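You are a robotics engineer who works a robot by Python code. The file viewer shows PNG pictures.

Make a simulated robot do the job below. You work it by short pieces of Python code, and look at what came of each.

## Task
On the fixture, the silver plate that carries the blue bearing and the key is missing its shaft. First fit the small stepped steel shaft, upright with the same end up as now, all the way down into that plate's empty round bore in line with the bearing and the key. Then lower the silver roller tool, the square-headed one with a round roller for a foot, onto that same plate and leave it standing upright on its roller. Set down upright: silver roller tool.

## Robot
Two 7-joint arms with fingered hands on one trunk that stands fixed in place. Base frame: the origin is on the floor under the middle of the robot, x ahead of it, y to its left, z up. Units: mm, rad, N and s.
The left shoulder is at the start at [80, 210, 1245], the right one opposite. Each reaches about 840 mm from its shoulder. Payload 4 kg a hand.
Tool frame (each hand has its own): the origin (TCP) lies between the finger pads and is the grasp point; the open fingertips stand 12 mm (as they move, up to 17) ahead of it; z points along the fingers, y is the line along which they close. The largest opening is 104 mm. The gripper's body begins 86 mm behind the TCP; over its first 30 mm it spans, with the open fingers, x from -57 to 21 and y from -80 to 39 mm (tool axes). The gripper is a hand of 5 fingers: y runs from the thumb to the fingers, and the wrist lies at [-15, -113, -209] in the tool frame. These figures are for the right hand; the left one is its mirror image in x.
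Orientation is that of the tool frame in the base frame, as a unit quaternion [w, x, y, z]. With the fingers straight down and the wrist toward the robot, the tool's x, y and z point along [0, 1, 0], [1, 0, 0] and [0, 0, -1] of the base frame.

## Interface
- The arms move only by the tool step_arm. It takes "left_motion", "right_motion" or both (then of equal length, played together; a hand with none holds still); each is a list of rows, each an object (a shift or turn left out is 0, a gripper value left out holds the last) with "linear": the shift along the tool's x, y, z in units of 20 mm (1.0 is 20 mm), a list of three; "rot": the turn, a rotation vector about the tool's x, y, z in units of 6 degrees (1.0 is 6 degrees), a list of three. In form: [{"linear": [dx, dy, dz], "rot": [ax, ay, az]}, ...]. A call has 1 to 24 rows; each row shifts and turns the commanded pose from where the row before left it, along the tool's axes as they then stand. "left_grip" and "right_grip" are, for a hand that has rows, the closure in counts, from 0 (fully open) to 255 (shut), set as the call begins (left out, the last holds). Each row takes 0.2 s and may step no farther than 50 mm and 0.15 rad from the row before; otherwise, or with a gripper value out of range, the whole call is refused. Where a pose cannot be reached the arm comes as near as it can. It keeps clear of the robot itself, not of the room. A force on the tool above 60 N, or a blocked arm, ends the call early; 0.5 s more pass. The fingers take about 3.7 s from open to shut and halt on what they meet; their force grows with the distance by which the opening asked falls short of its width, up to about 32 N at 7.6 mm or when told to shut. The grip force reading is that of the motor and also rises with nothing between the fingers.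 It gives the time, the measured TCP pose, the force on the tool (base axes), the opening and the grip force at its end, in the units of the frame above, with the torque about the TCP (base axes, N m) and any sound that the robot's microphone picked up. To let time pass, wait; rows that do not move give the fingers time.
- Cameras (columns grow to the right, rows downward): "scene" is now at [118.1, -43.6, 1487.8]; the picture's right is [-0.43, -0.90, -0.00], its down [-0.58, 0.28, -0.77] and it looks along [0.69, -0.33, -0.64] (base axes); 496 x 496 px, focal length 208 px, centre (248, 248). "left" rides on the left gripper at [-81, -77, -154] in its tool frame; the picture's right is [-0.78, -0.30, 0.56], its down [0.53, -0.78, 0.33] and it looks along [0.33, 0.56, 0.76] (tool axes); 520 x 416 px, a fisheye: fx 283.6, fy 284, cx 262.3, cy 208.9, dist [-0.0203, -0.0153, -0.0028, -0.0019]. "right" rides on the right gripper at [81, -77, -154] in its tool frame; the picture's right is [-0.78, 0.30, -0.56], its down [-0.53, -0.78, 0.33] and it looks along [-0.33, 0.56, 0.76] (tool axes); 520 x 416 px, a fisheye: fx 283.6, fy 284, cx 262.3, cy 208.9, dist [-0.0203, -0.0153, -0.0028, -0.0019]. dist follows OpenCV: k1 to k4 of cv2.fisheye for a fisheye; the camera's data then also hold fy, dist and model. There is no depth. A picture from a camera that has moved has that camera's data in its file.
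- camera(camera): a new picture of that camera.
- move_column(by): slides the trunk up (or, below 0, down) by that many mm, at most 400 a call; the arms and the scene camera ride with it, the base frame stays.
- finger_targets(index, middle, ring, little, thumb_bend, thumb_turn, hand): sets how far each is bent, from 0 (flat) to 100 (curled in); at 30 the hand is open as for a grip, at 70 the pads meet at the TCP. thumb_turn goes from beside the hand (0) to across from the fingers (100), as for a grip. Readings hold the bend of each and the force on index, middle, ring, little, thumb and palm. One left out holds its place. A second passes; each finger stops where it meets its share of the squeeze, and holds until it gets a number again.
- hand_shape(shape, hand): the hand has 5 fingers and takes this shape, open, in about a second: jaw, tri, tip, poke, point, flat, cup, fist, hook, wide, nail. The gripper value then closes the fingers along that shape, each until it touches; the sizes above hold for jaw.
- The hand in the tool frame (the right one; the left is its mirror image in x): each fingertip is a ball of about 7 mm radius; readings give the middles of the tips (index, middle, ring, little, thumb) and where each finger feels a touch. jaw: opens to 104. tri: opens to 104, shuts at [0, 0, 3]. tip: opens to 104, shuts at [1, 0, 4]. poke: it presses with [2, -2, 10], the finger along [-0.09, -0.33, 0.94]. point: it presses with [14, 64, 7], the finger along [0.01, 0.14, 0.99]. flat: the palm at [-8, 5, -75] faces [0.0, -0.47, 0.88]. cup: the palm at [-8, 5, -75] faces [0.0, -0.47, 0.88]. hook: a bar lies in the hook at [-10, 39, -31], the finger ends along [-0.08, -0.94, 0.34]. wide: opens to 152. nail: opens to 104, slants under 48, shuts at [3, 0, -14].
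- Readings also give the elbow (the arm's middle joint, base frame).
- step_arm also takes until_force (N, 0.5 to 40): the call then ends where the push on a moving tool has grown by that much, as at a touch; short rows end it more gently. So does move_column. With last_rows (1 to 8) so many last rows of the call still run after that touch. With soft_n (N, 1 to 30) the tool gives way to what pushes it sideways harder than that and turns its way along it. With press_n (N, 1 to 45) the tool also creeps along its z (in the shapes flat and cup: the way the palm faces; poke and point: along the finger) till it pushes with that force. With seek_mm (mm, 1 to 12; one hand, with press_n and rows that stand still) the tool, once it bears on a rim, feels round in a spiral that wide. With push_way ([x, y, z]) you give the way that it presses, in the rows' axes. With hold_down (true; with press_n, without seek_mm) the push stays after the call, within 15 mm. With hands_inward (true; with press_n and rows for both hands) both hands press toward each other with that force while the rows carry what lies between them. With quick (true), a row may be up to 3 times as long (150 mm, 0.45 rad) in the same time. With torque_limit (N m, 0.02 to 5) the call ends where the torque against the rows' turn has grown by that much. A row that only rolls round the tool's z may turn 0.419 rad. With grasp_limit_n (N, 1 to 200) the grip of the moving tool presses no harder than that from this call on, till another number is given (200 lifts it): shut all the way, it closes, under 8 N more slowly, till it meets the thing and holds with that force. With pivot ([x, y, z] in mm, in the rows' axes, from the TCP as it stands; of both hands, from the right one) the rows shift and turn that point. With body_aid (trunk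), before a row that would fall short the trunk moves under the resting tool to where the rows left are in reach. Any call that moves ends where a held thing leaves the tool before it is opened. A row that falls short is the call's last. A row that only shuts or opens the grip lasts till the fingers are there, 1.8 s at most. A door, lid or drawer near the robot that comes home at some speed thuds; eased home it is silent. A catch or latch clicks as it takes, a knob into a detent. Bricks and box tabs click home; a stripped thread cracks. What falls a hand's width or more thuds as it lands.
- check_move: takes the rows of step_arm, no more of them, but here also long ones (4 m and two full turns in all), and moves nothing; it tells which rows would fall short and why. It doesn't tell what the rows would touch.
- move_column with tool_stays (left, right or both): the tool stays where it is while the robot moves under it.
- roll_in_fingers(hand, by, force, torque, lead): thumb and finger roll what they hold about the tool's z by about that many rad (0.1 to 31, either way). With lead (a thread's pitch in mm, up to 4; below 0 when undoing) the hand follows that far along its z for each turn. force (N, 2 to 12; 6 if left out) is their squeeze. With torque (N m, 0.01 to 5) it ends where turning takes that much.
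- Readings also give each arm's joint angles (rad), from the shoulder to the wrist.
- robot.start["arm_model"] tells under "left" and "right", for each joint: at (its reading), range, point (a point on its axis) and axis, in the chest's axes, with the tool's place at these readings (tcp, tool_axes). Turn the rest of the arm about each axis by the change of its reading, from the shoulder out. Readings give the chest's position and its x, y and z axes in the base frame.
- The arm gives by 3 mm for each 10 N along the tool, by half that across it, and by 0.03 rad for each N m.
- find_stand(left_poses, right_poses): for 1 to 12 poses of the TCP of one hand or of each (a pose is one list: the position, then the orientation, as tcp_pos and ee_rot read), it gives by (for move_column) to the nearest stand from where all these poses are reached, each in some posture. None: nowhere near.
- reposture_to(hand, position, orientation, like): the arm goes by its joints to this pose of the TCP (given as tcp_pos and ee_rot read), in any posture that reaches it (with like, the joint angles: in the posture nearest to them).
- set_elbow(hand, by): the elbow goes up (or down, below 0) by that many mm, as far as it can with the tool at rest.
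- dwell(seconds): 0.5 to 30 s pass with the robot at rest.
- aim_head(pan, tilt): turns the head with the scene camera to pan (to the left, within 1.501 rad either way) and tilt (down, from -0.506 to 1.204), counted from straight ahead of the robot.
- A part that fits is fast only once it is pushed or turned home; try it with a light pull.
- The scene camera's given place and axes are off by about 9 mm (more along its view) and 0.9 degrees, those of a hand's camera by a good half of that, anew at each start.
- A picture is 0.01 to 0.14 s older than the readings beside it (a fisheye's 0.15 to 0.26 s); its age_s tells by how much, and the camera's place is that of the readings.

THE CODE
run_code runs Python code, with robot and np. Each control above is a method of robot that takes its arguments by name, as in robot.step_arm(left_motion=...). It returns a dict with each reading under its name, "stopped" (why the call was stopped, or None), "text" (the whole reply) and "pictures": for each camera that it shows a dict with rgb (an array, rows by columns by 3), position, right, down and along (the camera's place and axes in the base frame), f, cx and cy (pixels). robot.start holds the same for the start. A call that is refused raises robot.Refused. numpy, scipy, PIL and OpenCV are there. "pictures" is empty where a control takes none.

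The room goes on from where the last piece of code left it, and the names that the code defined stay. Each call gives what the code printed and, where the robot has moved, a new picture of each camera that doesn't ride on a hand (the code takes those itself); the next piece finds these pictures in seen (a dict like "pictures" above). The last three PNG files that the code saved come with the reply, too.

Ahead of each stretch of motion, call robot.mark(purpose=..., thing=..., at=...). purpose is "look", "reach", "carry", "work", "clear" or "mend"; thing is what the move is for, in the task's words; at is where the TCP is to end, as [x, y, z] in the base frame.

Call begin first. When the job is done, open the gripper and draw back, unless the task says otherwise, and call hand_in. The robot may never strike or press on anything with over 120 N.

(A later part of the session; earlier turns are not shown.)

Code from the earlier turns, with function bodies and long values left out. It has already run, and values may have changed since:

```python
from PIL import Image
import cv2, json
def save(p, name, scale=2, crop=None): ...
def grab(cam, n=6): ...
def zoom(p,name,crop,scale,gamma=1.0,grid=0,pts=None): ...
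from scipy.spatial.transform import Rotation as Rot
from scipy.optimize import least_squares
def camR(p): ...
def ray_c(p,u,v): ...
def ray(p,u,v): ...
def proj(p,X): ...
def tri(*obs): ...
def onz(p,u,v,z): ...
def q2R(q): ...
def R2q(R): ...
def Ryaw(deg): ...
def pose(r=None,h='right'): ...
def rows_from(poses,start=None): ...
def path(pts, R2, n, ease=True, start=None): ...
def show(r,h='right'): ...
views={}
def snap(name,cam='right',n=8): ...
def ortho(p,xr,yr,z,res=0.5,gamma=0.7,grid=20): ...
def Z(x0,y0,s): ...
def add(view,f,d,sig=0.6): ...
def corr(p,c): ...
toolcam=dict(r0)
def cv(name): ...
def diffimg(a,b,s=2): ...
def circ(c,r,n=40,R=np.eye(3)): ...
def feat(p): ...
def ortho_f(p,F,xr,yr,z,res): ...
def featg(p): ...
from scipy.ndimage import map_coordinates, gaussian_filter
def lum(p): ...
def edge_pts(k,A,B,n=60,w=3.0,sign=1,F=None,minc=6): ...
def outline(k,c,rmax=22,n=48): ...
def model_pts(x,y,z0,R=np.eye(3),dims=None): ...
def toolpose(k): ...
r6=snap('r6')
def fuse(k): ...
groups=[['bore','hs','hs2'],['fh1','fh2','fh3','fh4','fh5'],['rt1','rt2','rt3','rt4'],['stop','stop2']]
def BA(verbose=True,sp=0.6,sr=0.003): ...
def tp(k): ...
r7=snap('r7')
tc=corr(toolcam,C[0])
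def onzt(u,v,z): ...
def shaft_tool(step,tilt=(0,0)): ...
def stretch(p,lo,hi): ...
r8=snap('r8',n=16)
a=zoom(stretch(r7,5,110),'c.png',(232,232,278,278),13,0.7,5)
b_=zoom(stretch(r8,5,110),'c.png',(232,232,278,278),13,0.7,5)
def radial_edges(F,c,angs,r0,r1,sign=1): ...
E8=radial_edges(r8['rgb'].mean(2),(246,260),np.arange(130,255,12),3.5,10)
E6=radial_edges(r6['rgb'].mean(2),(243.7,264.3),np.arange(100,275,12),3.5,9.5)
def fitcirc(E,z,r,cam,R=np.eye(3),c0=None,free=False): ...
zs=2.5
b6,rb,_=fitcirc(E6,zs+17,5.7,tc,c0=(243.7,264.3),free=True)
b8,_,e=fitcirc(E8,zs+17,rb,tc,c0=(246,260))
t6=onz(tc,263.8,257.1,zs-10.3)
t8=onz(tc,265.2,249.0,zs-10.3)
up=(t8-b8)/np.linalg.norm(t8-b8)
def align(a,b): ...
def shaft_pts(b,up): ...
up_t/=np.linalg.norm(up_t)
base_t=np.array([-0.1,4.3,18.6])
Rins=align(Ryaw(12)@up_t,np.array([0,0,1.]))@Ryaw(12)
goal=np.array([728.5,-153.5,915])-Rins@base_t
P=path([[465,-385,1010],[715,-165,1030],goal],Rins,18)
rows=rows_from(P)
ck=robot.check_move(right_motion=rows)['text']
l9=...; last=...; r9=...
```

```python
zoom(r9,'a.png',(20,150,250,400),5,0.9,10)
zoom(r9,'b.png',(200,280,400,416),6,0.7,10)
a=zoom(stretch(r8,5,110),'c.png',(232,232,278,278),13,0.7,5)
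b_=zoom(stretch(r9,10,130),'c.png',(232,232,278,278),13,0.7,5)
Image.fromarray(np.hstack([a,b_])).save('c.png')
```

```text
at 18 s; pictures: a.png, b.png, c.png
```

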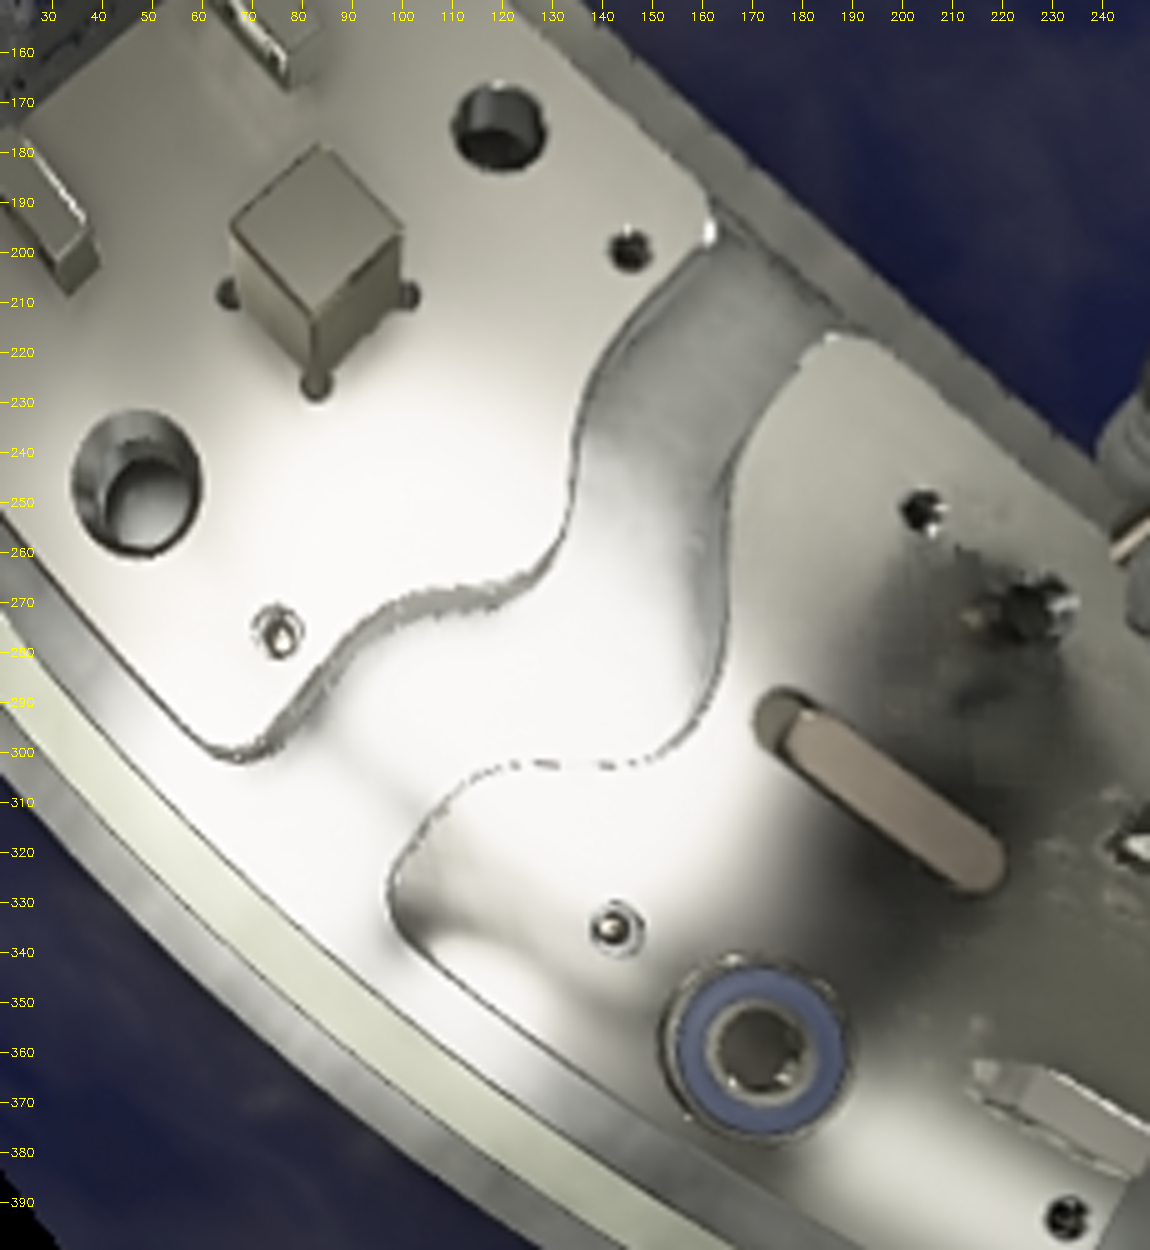

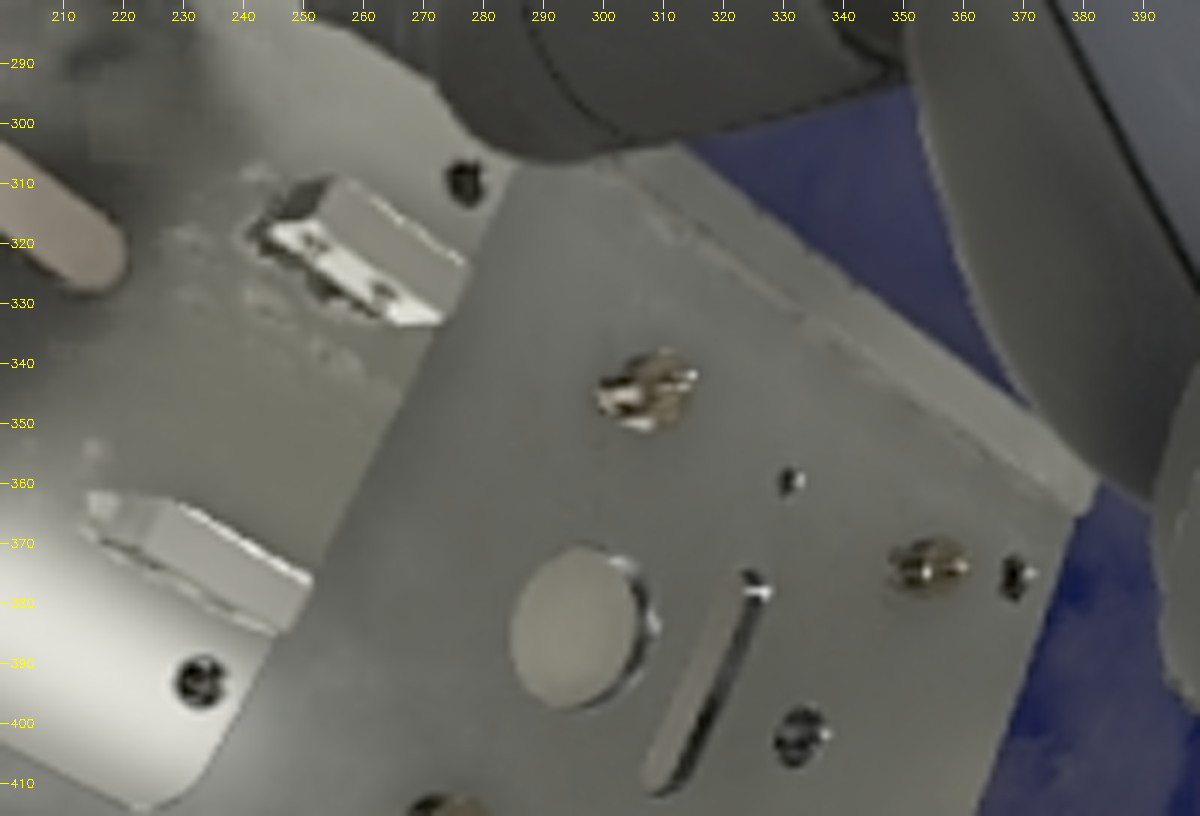

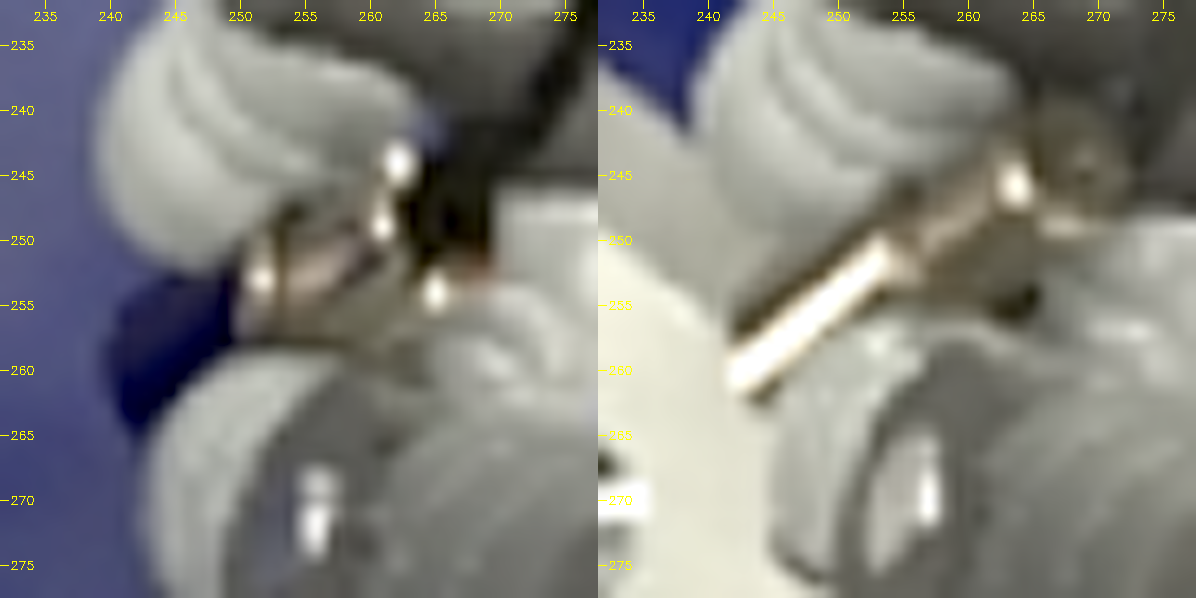

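```python
add('r9',Z(20,150,5),dict(bear=(762,1050),hs=(923,511),hs2=(618,928),lh1=(278,632),lh2=(630,250),bore=(1038,611)),0.5)
add('r9',Z(200,280,6),dict(fh1=(800,736),fh2=(1017,578),fh3=(791,481),hr1=(201,682),hr2=(467,183)),0.5)
add('l0',Z(290,20,6),dict(hr1=(606,450),hr2=(443,302)),0.8)
add('r0',Z(80,20,6),dict(hr1=(507,448),hr2=(630,333)),0.8)
add('r4',Z(160,0,6),dict(hr1=(430,178),hr2=(623,138)),0.8)
add('r2',Z(190,0,6),dict(hr1=(529,408)),0.8)
add('r6',Z(165,0,6),dict(hr1=(441,111),hr2=(640,83)),0.8)
groups[0]=['bore','hs','hs2','hr1','hr2','lh1','lh2']
print(r9['R'].T@(r9['position']-r9['tcp'])); fuse('r9')
C,D,PX=BA(); tc=corr(toolcam,C[0])
def brown(p):
    a=p['rgb']; f=(a[...,0]-a[...,2])/(a.mean(2)+10); g=(a[...,0]-a[...,1])/(a.mean(2)+10)
    q=dict(p); q['rgb']=np.clip(np.stack([f*700+20,g*1500+60,g*0+60],2),0,255); return q
a=zoom(brown(r9),'c.png',(234,232,278,272),14,1,5); b_=zoom(stretch(r9,20,170),'c.png',(234,232,278,272),14,0.7,5)
c=zoom(stretch(r9,10,150),'c.png',(196,242,240,288),14,0.7,5); d=zoom(stretch(l9,10,150),'c.png',(312,55,356,101),14,0.7,5)
Image.fromarray(np.vstack([np.hstack([a,b_]),np.hstack([c,d])])).save('c.png')
```

```text
[  82.31  -75.84 -153.16]
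rms 0.5477905930940822
[ 2.27  0.27 -8.07] [ 0.3   0.24 -0.02] +- [0.74 0.66 1.92] [0.14 0.17 0.15]
[2.99 2.87 4.01] [-0.42  0.14 -0.29] +- [2.16 1.87 2.4 ] [0.26 0.25 0.23]
[-2.92 -3.15  0.96] [ 0.11 -0.34 -0.2 ] +- [4.69 4.72 5.38] [0.35 0.35 0.41]
l0 [0.11 0.1  0.08] [-0.09  0.04 -0.07]
r0 [ 0.33 -0.1   0.05] [-0.03  0.08 -0.04]
r1 [-0.33  0.26  0.52] [-0.15 -0.11 -0.06]
r2 [ 0.21  0.03 -0.22] [0.04 0.04 0.  ]
r3 [-0.76 -0.75  0.35] [ 0.12 -0.25  0.05]
r4 [ 0.73 -0.14 -1.73] [ 0.17  0.11 -0.03]
r6 [-0.53  0.7   0.19] [-0.05  0.02  0.05]
r9 [ 0.39 -0.18  0.11] [0.04 0.12 0.02]
s1 [-0.03 -0.03  0.  ] [ 0.01 -0.03 -0.02]
bear [ 639.78 -153.18  892.32] [1.52 0.84 1.84]
bore [ 724.14 -152.65  890.64] [1.71 0.94 1.83]
fh1 [ 680.55 -332.27  870.82] [1.7  0.94 1.83]
fh2 [ 730.5  -376.52  870.82] [1.89 1.07 1.85]
fh3 [ 723.03 -305.58  870.77] [1.79 0.98 1.84]
fh4 [ 639.63 -305.83  870.7 ] [1.7  0.89 1.84]
fh5 [ 623.65 -376.4   870.82] [1.7  0.95 1.85]
hr1 [ 642.03 -208.1   890.51] [1.52 0.89 1.81]
hr2 [ 724.25 -208.23  890.57] [1.71 1.   1.82]
hs [ 724.6  -127.91  890.62] [1.73 0.95 1.83]
hs2 [ 642.45 -127.38  890.68] [1.53 0.85 1.82]
key [ 682.84 -148.33  890.65] [2.33 1.08 2.19]
lh1 [642.37 -65.71 890.66] [1.57 0.96 1.83]
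lh2 [724.74 -65.24 890.55] [1.79 1.06 1.84]
rt1 [ 539.84 -248.41  909.34] [1.5  0.81 1.74]
rt2 [ 557.31 -257.14  909.35] [1.57 0.92 1.75]
rt3 [ 547.46 -275.13  909.35] [1.51 0.79 1.74]
rt4 [ 529.65 -266.1   909.31] [1.47 0.79 1.74]
step2 [ 448.29 -394.64  877.47] [3.69 2.11 6.45]
stop [ 416.61 -324.81  883.23] [2.33 1.19 4.31]
stop2 [ 450.6  -395.82  883.23] [2.67 1.56 4.32]
tips [array([0.57, 0.45]), array([ 0.67, -0.36]), array([-0.35,  0.78]), array([0.17, 0.79]), array([ 0.27, -0.46]), array([-1.3 , -0.52]), array([0.4, 1.3])]
at 18 s; pictures: c.png
```

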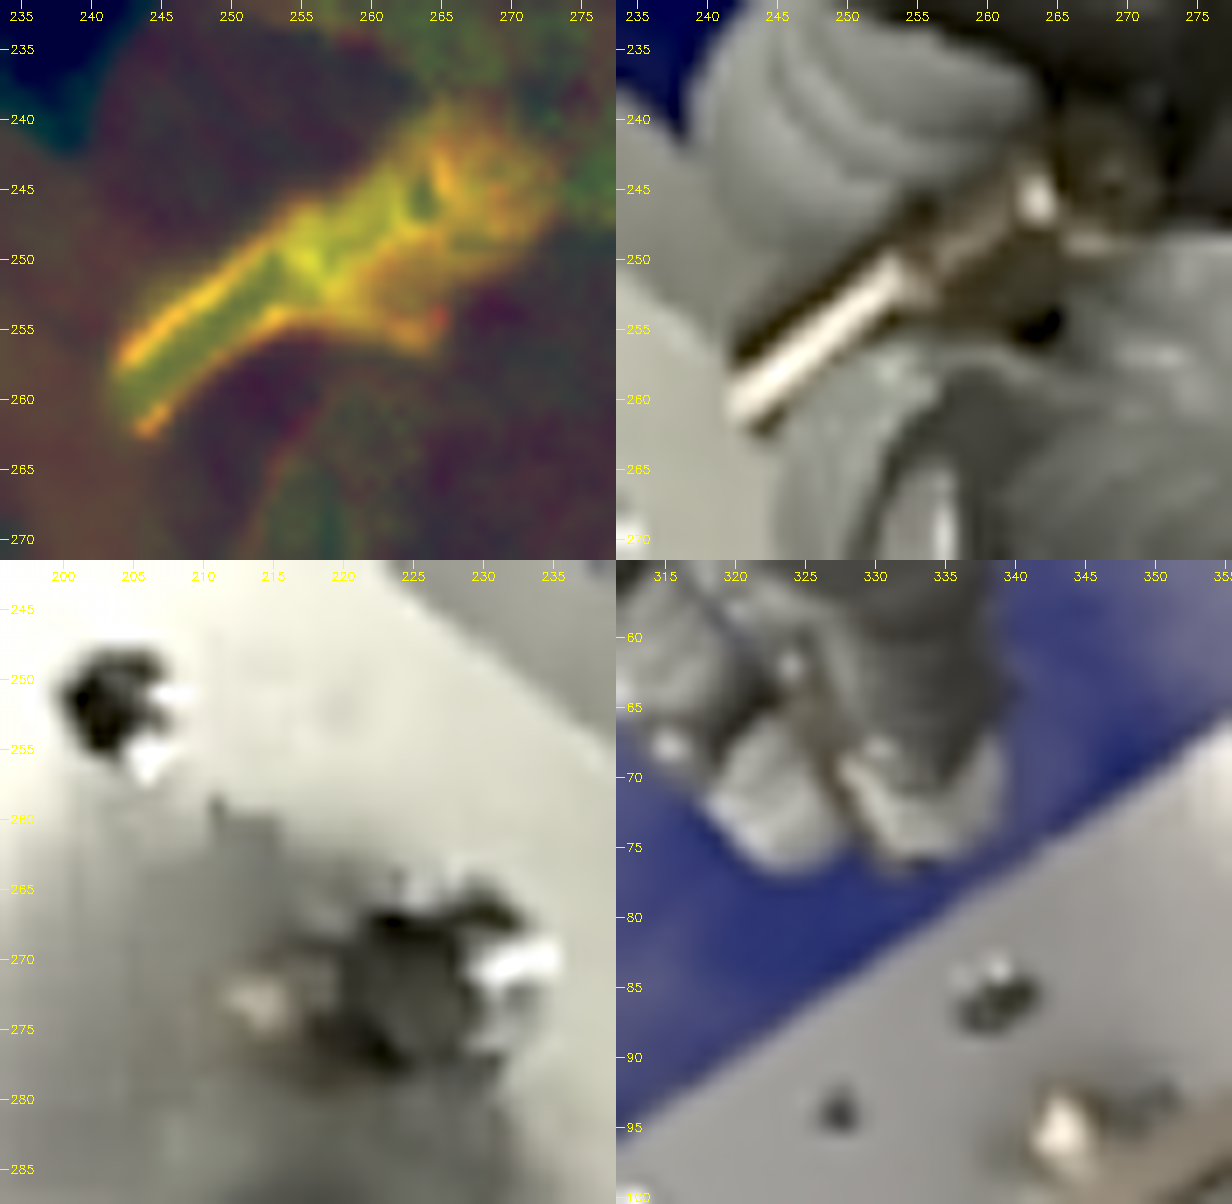

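```python
p9,R9=tp('r9'); q9=cv('r9'); zp=PX['bore'][2]
print('tool',p9,'nadir',proj(q9,q9['position']-[0,0,100]))
zs=2.0
B_t=onz(tc,248.6,257.6,zs+15.8); T_t=onz(tc,267.8,245.0,zs-10); u_t=(T_t-B_t)/np.linalg.norm(T_t-B_t)
print(B_t,T_t,'lean tool',np.degrees(u_t[:2]),'step',B_t+16*u_t)
Bw=p9+R9@B_t; uw=R9@u_t; print('world base',Bw,'lean',np.degrees(uw[:2]))
def shaft_pts(b,up):
    R=align(np.array([0,0,1.]),up) if abs(up[2])<0.999999 else np.eye(3)
    return np.vstack([circ(b,6.0,24,R),circ(b+16*up,6.1,24,R),circ(b+26*up,4.1,20,R)])
M=shaft_pts(Bw,uw); Mm=M[:24].copy(); Mm[:,2]=2*zp-Mm[:,2]
pts=np.vstack([M,Mm,circ(PX['bore'],6.6,30),circ(PX['hs'],3.3,16),[[Bw[0],Bw[1],zp]]])
D['l9']=D['l0']; ql=cv('l9'); off=np.array([338.6,85.6])-proj(ql,PX['bore'])[0]; print(off, np.array([327.3,94])-proj(ql,PX['hs'])[0])
tipsw=np.array(last['right_fingertips'])[[0,1,4]]@R9.T+p9
zoom(stretch(r9,10,170),'a.png',(196,232,278,292),14,0.7,5,pts=proj(q9,np.vstack([pts,tipsw])))
zoom(stretch(l9,10,170),'b.png',(312,52,356,102),20,0.7,5,pts=proj(ql,np.vstack([pts,tipsw])))
a=zoom(brown(l9),'c.png',(312,52,356,102),14,1,5,pts=proj(ql,pts[::2])); b_=zoom(brown(r9),'c.png',(200,250,244,300),14,1,5,pts=proj(q9,pts[::2]))
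Image.fromarray(np.hstack([a,b_])).save('c.png')
```

```text
tool [ 725.85 -156.57  931.5 ] nadir [[100.26 332.27]]
[-0.61  6.47 17.8 ] [ 0.99  9.64 -8.  ] lean tool [3.51 6.99] step [0.37 8.42 1.95]
world base [ 732.97 -154.73  914.03] lean [3.97 1.24]
[-0.25 -0.18] [-0.31  0.73]
at 18 s; pictures: a.png, b.png, c.png
```

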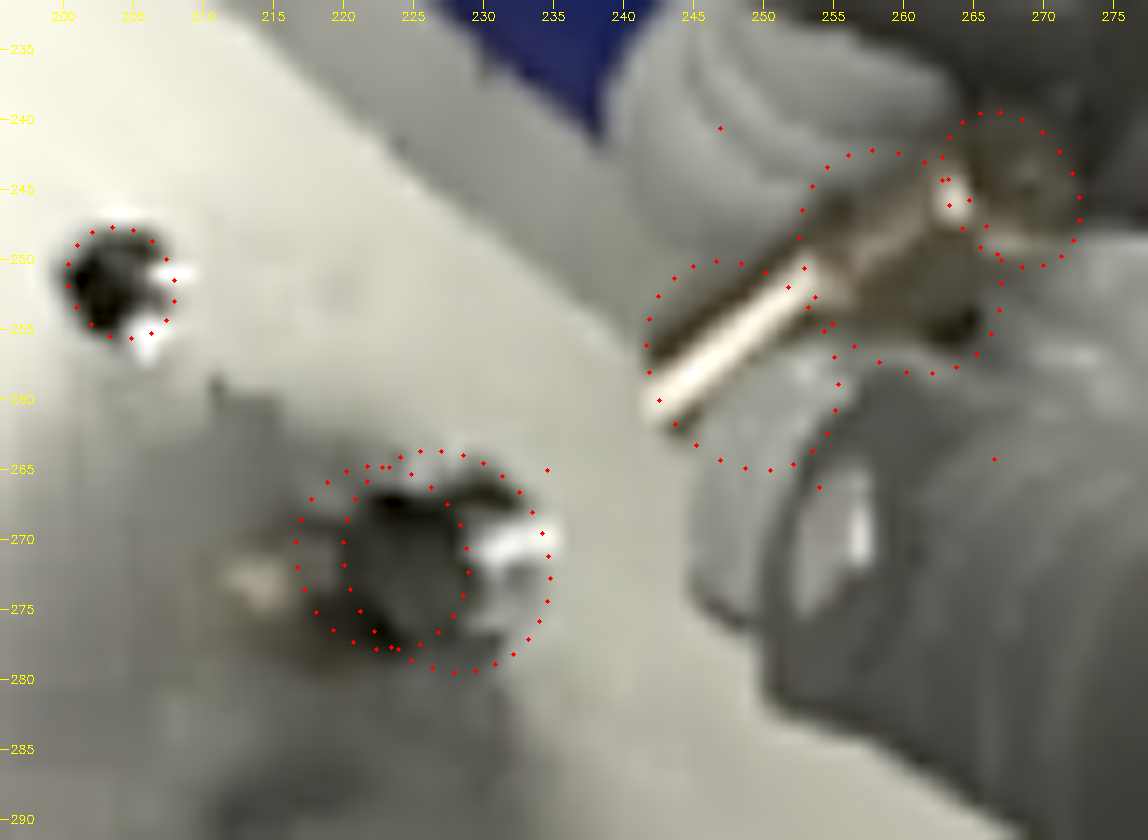

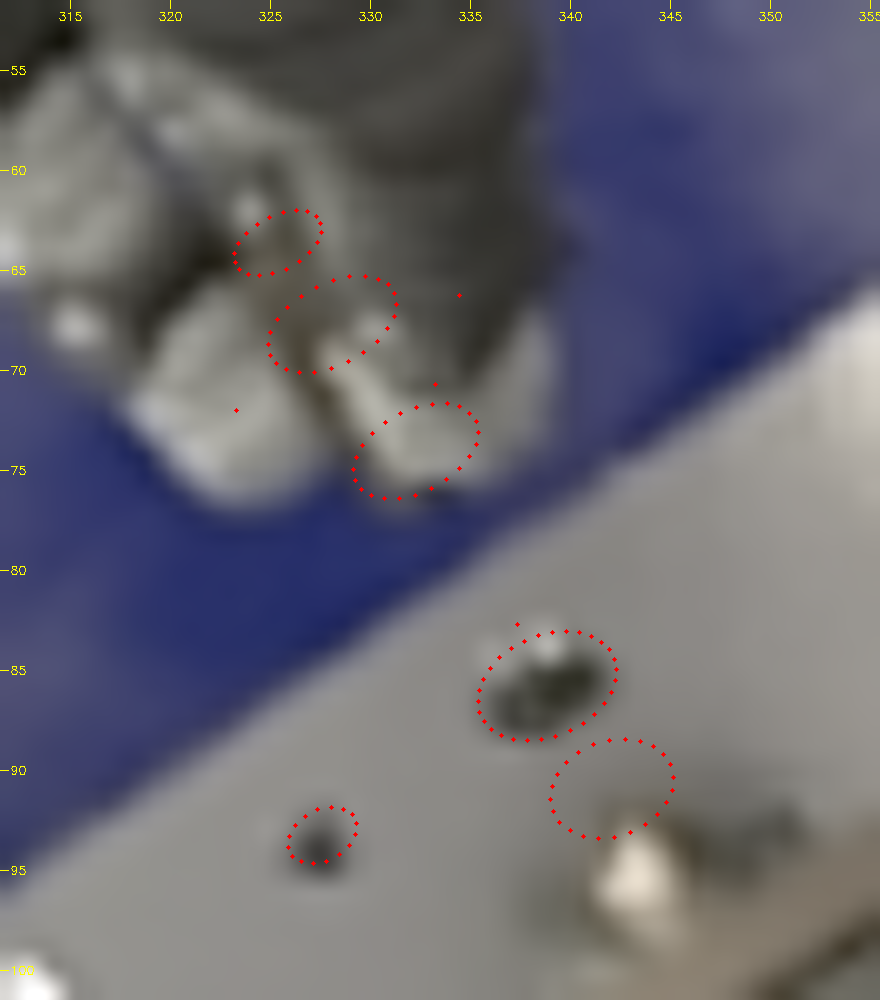

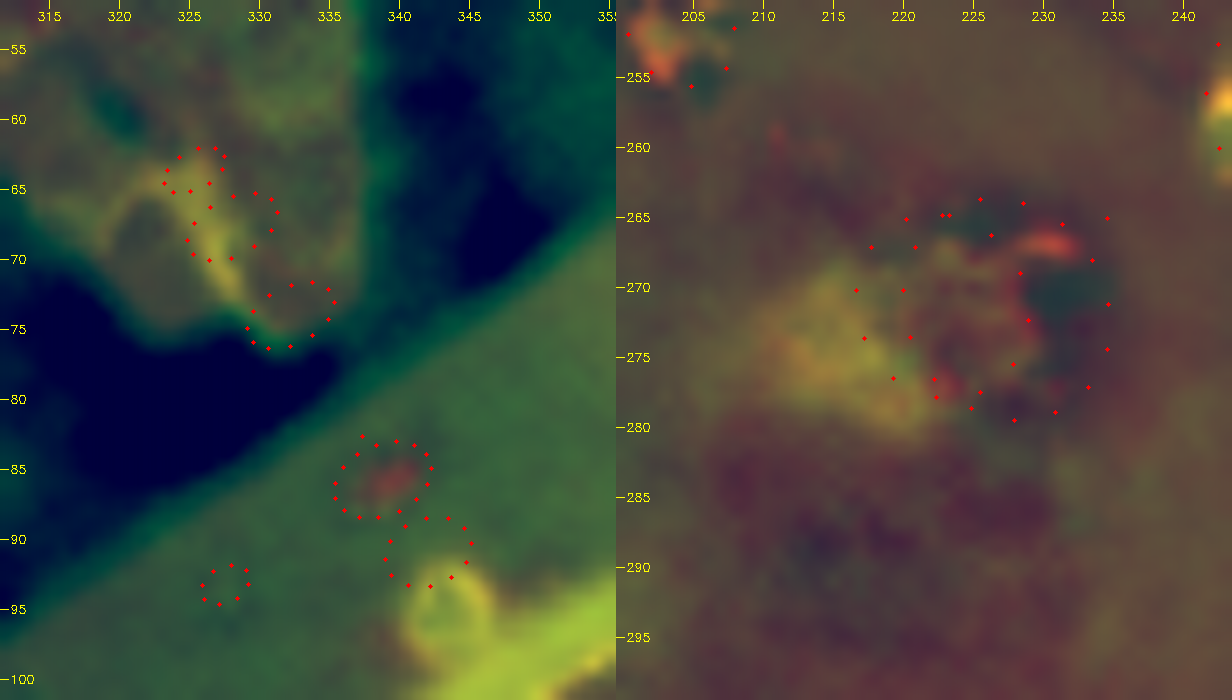

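```python
def rel_rows(p,R,B_t,Bgoal,R2,ws):
    B0=p+R@B_t; rv=Rot.from_matrix(R.T@R2).as_rotvec(); P=[]
    for sxy,sz in ws:
        Rk=R@Rot.from_rotvec(rv*sxy).as_matrix(); Bk=B0+(Bgoal-B0)*np.array([sxy,sxy,sz]); P.append((Bk-Rk@B_t,Rk))
    return rows_from(P,start=(p,R)),P
R2=align(uw,np.array([0,0,1.]))@R9
rows,P=rel_rows(p9,R9,B_t,PX['bore']+[0,0,4.0],R2,[(0.3,0.2),(0.7,0.55),(0.95,0.85),(1,1)])
robot.mark(purpose='carry',thing='small stepped steel shaft',at=P[-1][0].round(1).tolist())
last=robot.step_arm(right_motion=rows); show(last); print(P[-1][0])
ra=snap('ra',n=16); la=snap('la','left',n=10); fuse('ra')
names=['hs','hs2','hr1','hr2','lh1','lh2','bear','fh1','fh2','fh3']
def track(k,ref,names,half=9):
    out={}
    for n in names:
        X=PX[n]; xr=(X[0]-half,X[0]+half); yr=(X[1]-half,X[1]+half); res=0.25; m=5
        uv=proj(cv(k),X)[0]
        if not(6<uv[0]<514 and 6<uv[1]<410): continue
        A=ortho_f(cv(ref),lum(views[ref]),xr,yr,X[2],res); B=ortho_f(cv(k),lum(views[k]),(xr[0]-m,xr[1]+m),(yr[0]-m,yr[1]+m),X[2],res)
        r=cv2.matchTemplate(B,A,cv2.TM_CCOEFF_NORMED); i,j=np.unravel_index(r.argmax(),r.shape)
        dx=m-i*res; dy=m-j*res
        if r.max()>0.6: out[n]=(*proj(cv(k),X+[dx,dy,0])[0],r.max(),dx,dy)
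    return out
def localise(k,ref,names=names):
    D[k]=np.zeros(6); t=track(k,ref,names); X=np.array([PX[n] for n in t]); U=np.array([t[n][:2] for n in t]); q=corr(views[k],C[0])
    S=least_squares(lambda d:np.r_[((proj(corr(q,d),X)-U)/0.3).ravel(),d/np.array([.8]*3+[.004]*3)],np.zeros(6),x_scale=[1,1,1,.003,.003,.003],loss='soft_l1')
    D[k]=S.x; print('localise',{n:np.round(v[2:],2).tolist() for n,v in t.items()},S.x[:3],np.degrees(S.x[3:]),np.std(S.fun))
    return t
localise('ra','r9'); pa,Ra=tp('ra'); Bw=pa+Ra@B_t; print('tool',pa,'base',Bw,Bw-PX['bore'],np.degrees((Ra@u_t)[:2]))
pts=np.vstack([shaft_pts(Bw,Ra@u_t),circ(PX['bore'],6.6,30),circ(PX['hs'],3.3,16)])
a=zoom(stretch(ra,10,170),'a.png',(210,232,280,282),12,0.7,5,pts=proj(cv('ra'),pts)); b_=zoom(stretch(ra,10,170),'a.png',(210,232,280,282),12,0.7,5)
Image.fromarray(np.vstack([a,b_])).save('a.png')
a=zoom(brown(r9),'c.png',(234,232,278,272),14,1,5); b_=zoom(brown(ra),'c.png',(234,232,278,272),14,1,5)
Image.fromarray(np.hstack([a,b_])).save('c.png')
```

```text
stopped None t 19.4
  right_tcp_pos [715.4, -155.8, 912.6]
  right_ee_rot [0.012, 0.63, 0.774, 0.065]
  right_ft_force [-0.1, 0.9, 0.6]
  right_wrist_torque [-0.01, -0.02, -0.02]
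  right_grip_width 0.1
  right_grasp_force 14.0
  right_shape tri
  right_bend [70.0, 72.0, 100.0, 100.0, 73.0, 100.0]
  right_finger forces [21.0, 23.6, 0.1, 0.0, 9.4, 0.0]
  right_fingertips [[10.2, 5.4, 3.5], [-9.8, 2.6, 2.0], [-25.1, -5.4, -65.2], [-36.9, -4.5, -70.2], [0.7, -0.8, 1.1]]
  right_touch [[6.6, 8.9, -0.4], [-4.9, 8.1, -1.1], None, None, [-0.8, 3.1, 1.3]]
  right_joint angles [0.368, 1.0, -0.922, 0.906, 0.7, -0.869, 0.14]
  right_elbow [304.5, -311.8, 1072.6]
  right joints allow a turn about the tool's z of [1.396, -0.873]
  chest position [3.2, -1.7, 1245.1]
[ 715.83 -154.85  911.53]
localise {'hs2': [0.78, 0.5, 0.25], 'hr1': [0.71, 0.25, 0.0], 'lh1': [0.88, 0.5, 0.75], 'lh2': [0.68, 0.75, -0.5], 'fh1': [0.89, 1.0, 0.0], 'fh2': [0.94, 1.0, 0.25], 'fh3': [0.87, 0.75, 0.0]} [-0.14  0.42  0.07] [-0.07  0.   -0.  ] 1.0885078206326049
tool [ 715.49 -155.87  911.79] base [ 723.74 -153.68  894.88] [-0.4  -1.04  4.23] [0.23 0.02]
at 19 s; pictures: scene, a.png, c.png
```

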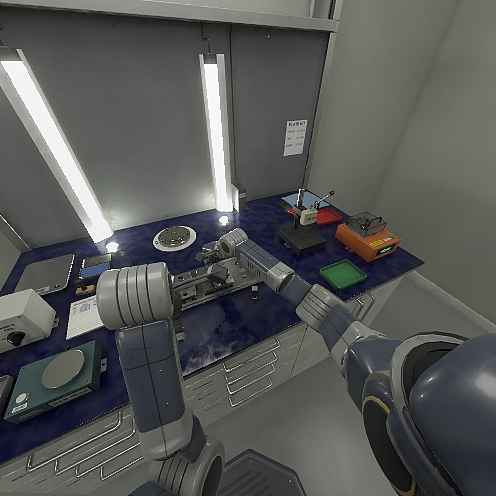

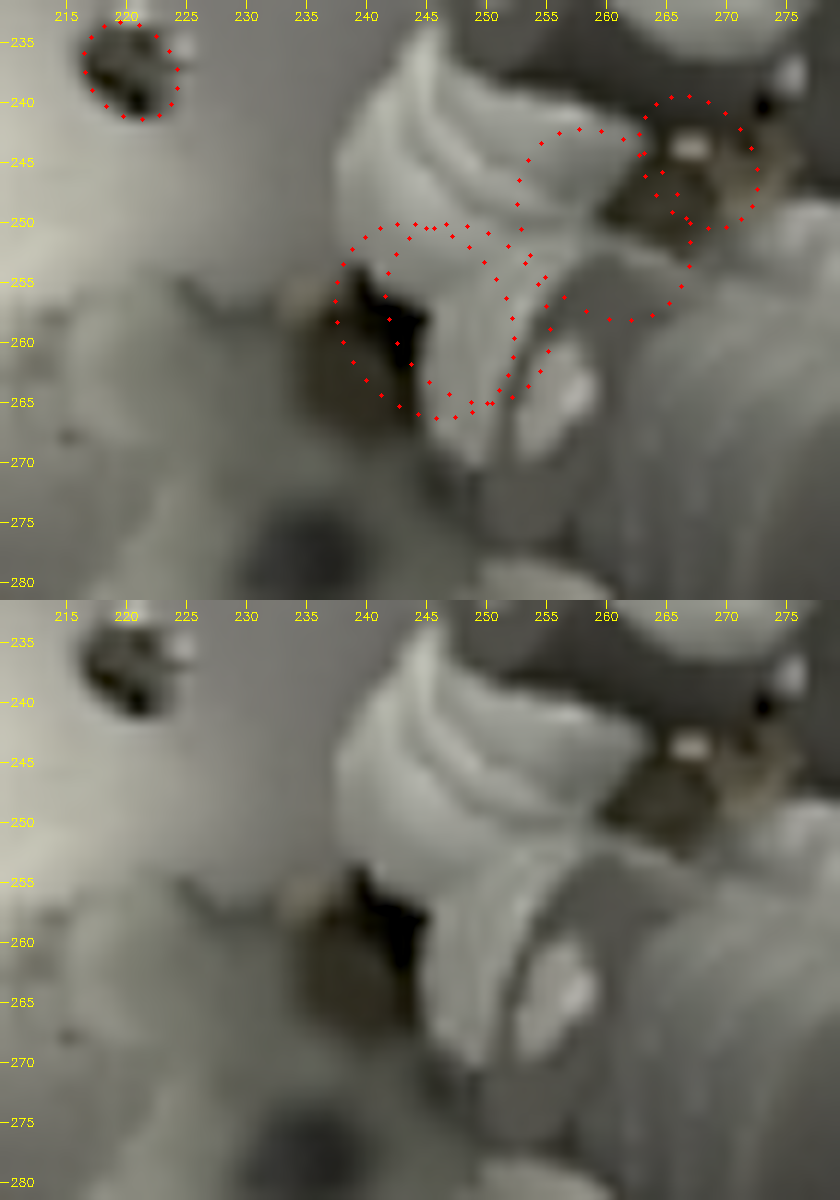

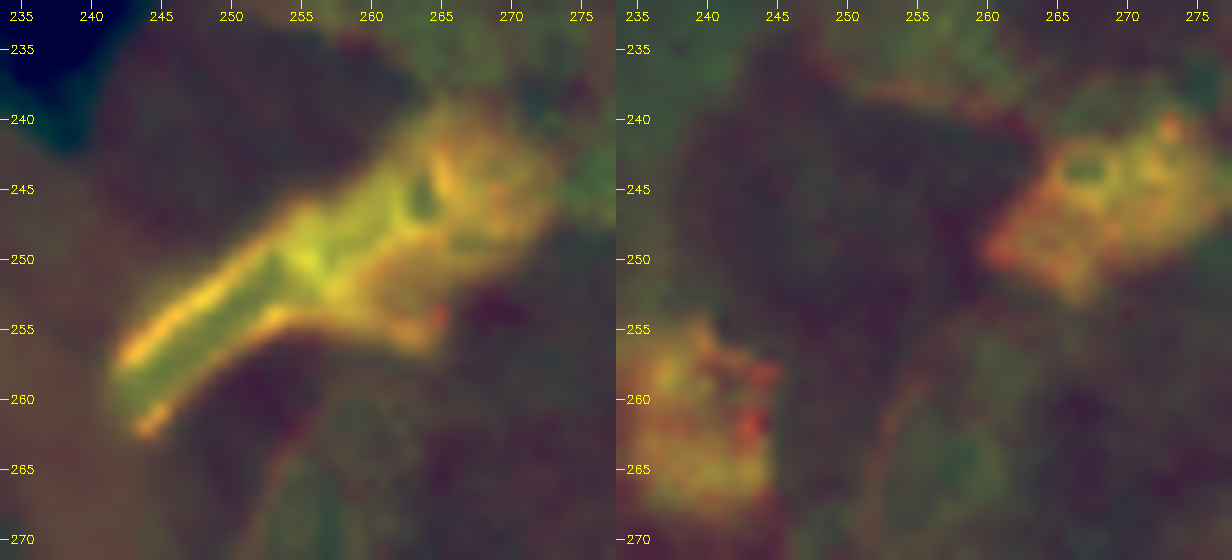

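```python
for z in (-8,-10,-12,-14): print(z,onz(tc,271.5,243.3,z))
T_t=onz(tc,271.5,243.3,-11.5); B_t2=T_t-26*u_t; Bw=pa+Ra@B_t2; uw=Ra@u_t; print(B_t2,Bw-PX['bore'])
M=shaft_pts(Bw,uw); Mm=M[:48].copy(); Mm[:,2]=2*zp-Mm[:,2]
pts=np.vstack([M,Mm])
D['la']=D['l0']; ql=cv('la')
a=zoom(stretch(ra,5,110),'a.png',(215,230,285,285),9,0.6,5,pts=proj(cv('ra'),pts)); b_=zoom(brown(ra),'a.png',(215,230,285,285),9,1,5,pts=proj(cv('ra'),pts[::2]))
c=zoom(stretch(ra,5,110),'a.png',(215,230,285,285),9,0.6,5); d=zoom(brown(ra),'a.png',(215,230,285,285),9,1,5)
Image.fromarray(np.vstack([np.hstack([a,b_]),np.hstack([c,d])])).save('a.png')
a=zoom(stretch(la,10,150),'b.png',(318,62,358,102),15,0.7,5,pts=proj(ql,pts[::2])); b_=zoom(brown(la),'b.png',(318,62,358,102),15,1,5,pts=proj(ql,pts[::2]))
c=zoom(stretch(la,10,150),'b.png',(318,62,358,102),15,0.7,5); d=zoom(brown(la),'b.png',(318,62,358,102),15,1,5)
Image.fromarray(np.vstack([np.hstack([a,b_]),np.hstack([c,d])])).save('b.png')
zoom(ra,'c.png',(170,170,350,340),6,0.6,10)
```

```text
-8 [-1.34 12.4  -8.  ]
-10 [ -0.25  11.18 -10.  ]
-12 [  0.84   9.96 -12.  ]
-14 [  1.93   8.74 -14.  ]
[-1.03  7.1  14.26] [-0.06 -1.62  7.79]
at 19 s; pictures: a.png, b.png, c.png
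```

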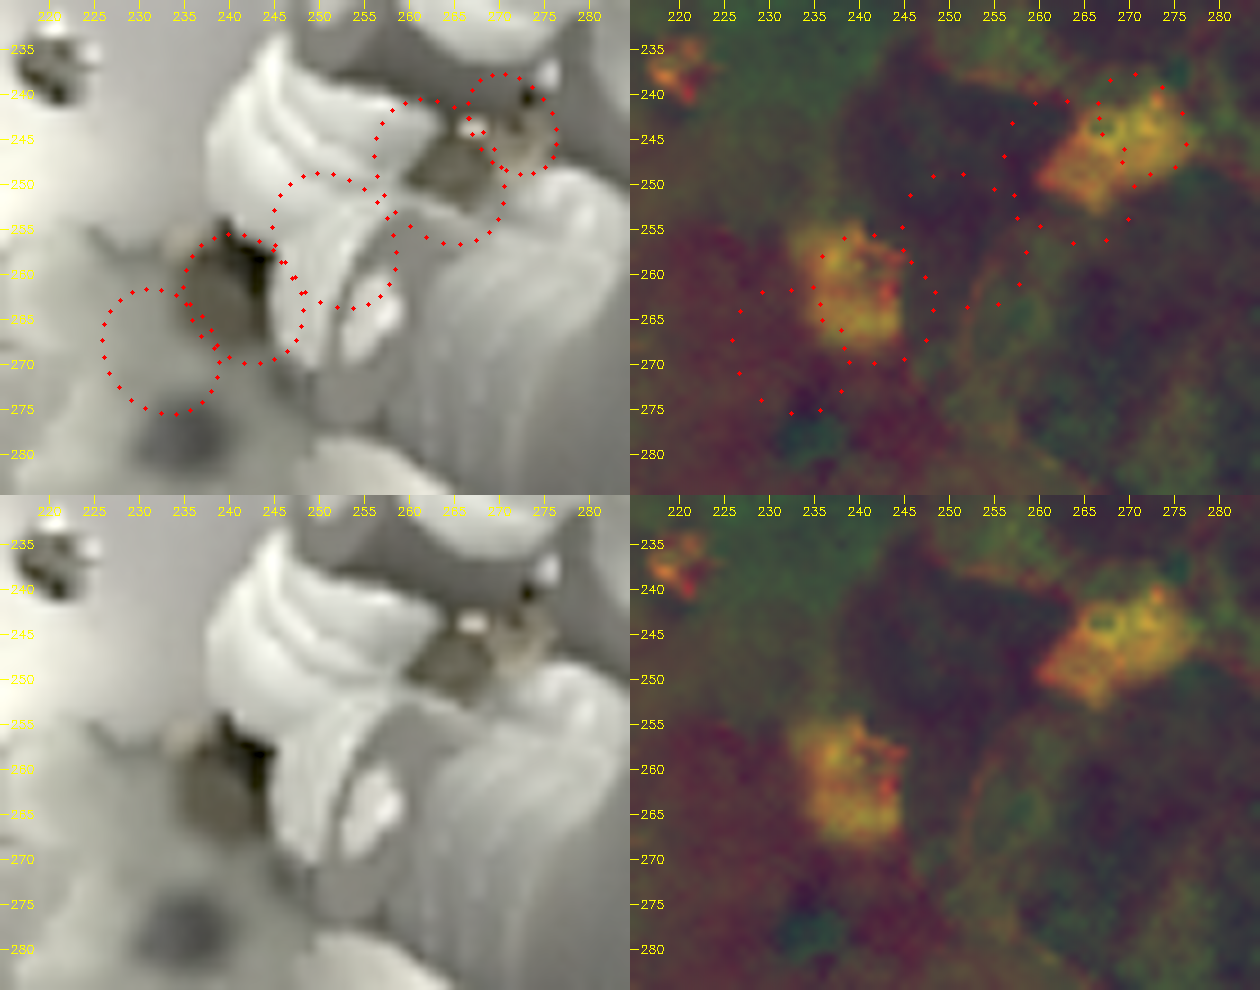

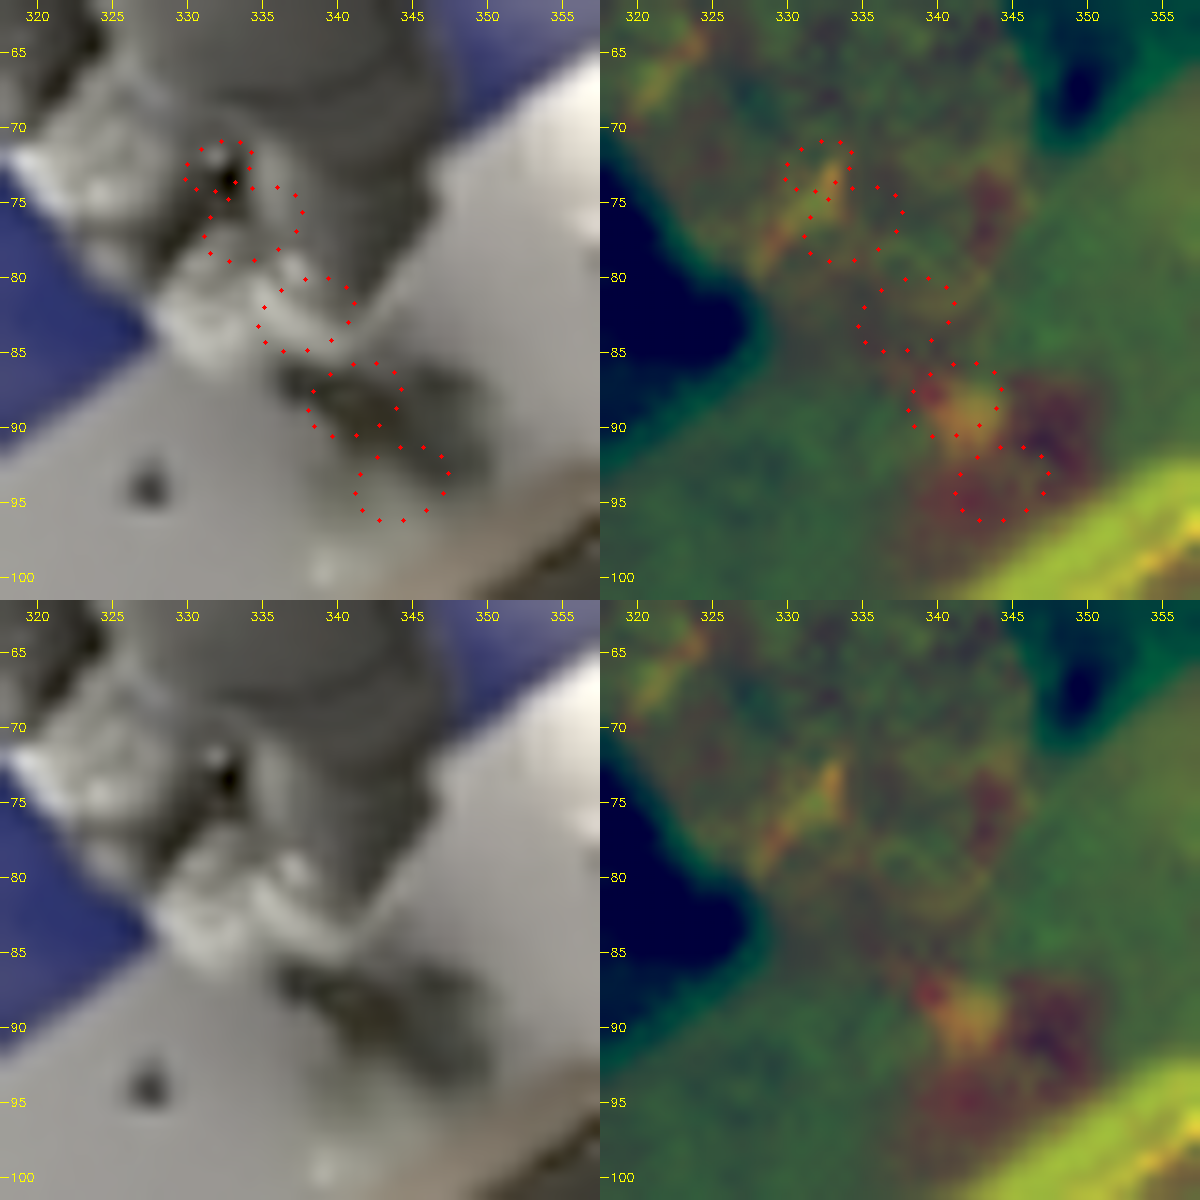

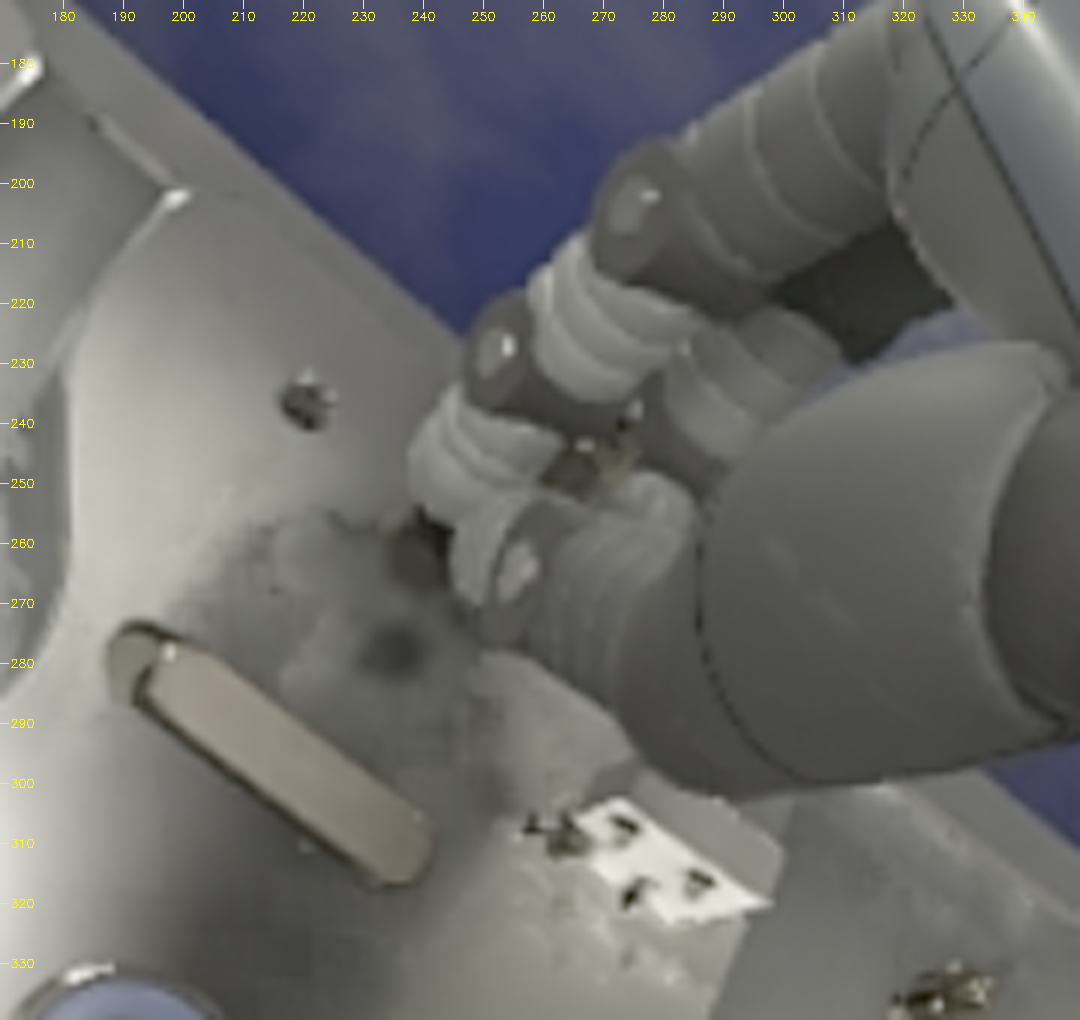

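```python
def wrows(ds,R=None):
    R=pose()[1] if R is None else R
    return [{'linear':(R.T@np.array(d,float)/20).tolist()} for d in ds]
robot.mark(purpose='work',thing='small stepped steel shaft',at=(pa+[-0.2,1.3,-13]).round(1).tolist())
last=robot.step_arm(right_motion=wrows([[-0.2,1.0,-3],[0,0.3,-2.5]]+[[0,0,-1.4]]*7),until_force=4); show(last)
rb_=snap('rb',n=16); lb=snap('lb','left',n=10); fuse('rb')
localise('rb','r9'); pb,Rb=tp('rb'); Bw=pb+Rb@B_t2; print('tool',pb,'base',Bw,Bw-PX['bore'],np.degrees((Rb@u_t)[:2]))
pts=np.vstack([shaft_pts(Bw,Rb@u_t),circ(PX['bore'],6.6,30),circ(PX['hs'],3.3,16)])
a=zoom(stretch(rb_,5,130),'a.png',(215,222,285,285),9,0.6,5,pts=proj(cv('rb'),pts)); b_=zoom(brown(rb_),'a.png',(215,222,285,285),9,1,5)
Image.fromarray(np.hstack([a,b_])).save('a.png')
zoom(rb_,'c.png',(170,170,350,340),6,0.6,10)
```

```text
stopped stopped in row 5 (right hand): the force on the tool changed by as much as was asked; the commanded pose now lies on the row's line, as far along as the tool got t 21.0
  right_tcp_pos [717.1, -155.3, 908.4]
  right_ee_rot [0.014, 0.63, 0.774, 0.067]
  right_ft_force [-0.3, 0.3, 1.5]
  right_wrist_torque [0.01, 0.01, -0.03]
  right_grip_width 0.1
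  right_grasp_force 16.2
  right_shape tri
  right_bend [70.0, 72.0, 100.0, 100.0, 73.0, 100.0]
  right_finger forces [15.1, 15.0, 0.1, 0.1, 10.7, 0.0]
  right_fingertips [[10.0, 5.7, 4.1], [-10.2, 2.5, 1.1], [-25.1, -5.4, -65.2], [-36.9, -4.5, -70.2], [0.7, -0.8, 1.1]]
  right_touch [[5.2, 8.8, -1.9], [-5.8, 8.3, -0.9], None, None, [-0.5, 2.9, 0.9]]
  right_joint angles [0.368, 1.004, -0.942, 0.89, 0.712, -0.848, 0.143]
  right_elbow [302.7, -313.0, 1074.9]
  right joints allow a turn about the tool's z of [1.396, -0.873]
  chest position [2.8, -1.6, 1245.2]
localise {'hs': [0.66, 1.0, 0.5], 'hs2': [0.78, -0.25, 0.25], 'hr1': [0.74, 0.0, -0.25], 'lh1': [0.88, -0.25, 1.0], 'lh2': [0.66, 0.0, 2.25], 'fh1': [0.89, 0.25, -0.5], 'fh2': [0.68, -0.25, -0.25], 'fh3': [0.79, 0.5, -0.75]} [-0.66  0.24  1.85] [-0.19  0.1  -0.1 ] 1.3953380904329087
tool [ 717.13 -154.96  905.65] base [ 725.71 -153.41  892.28] [ 1.57 -0.76  1.64] [0.25 0.23]
at 21 s; pictures: scene, a.png, c.png
```

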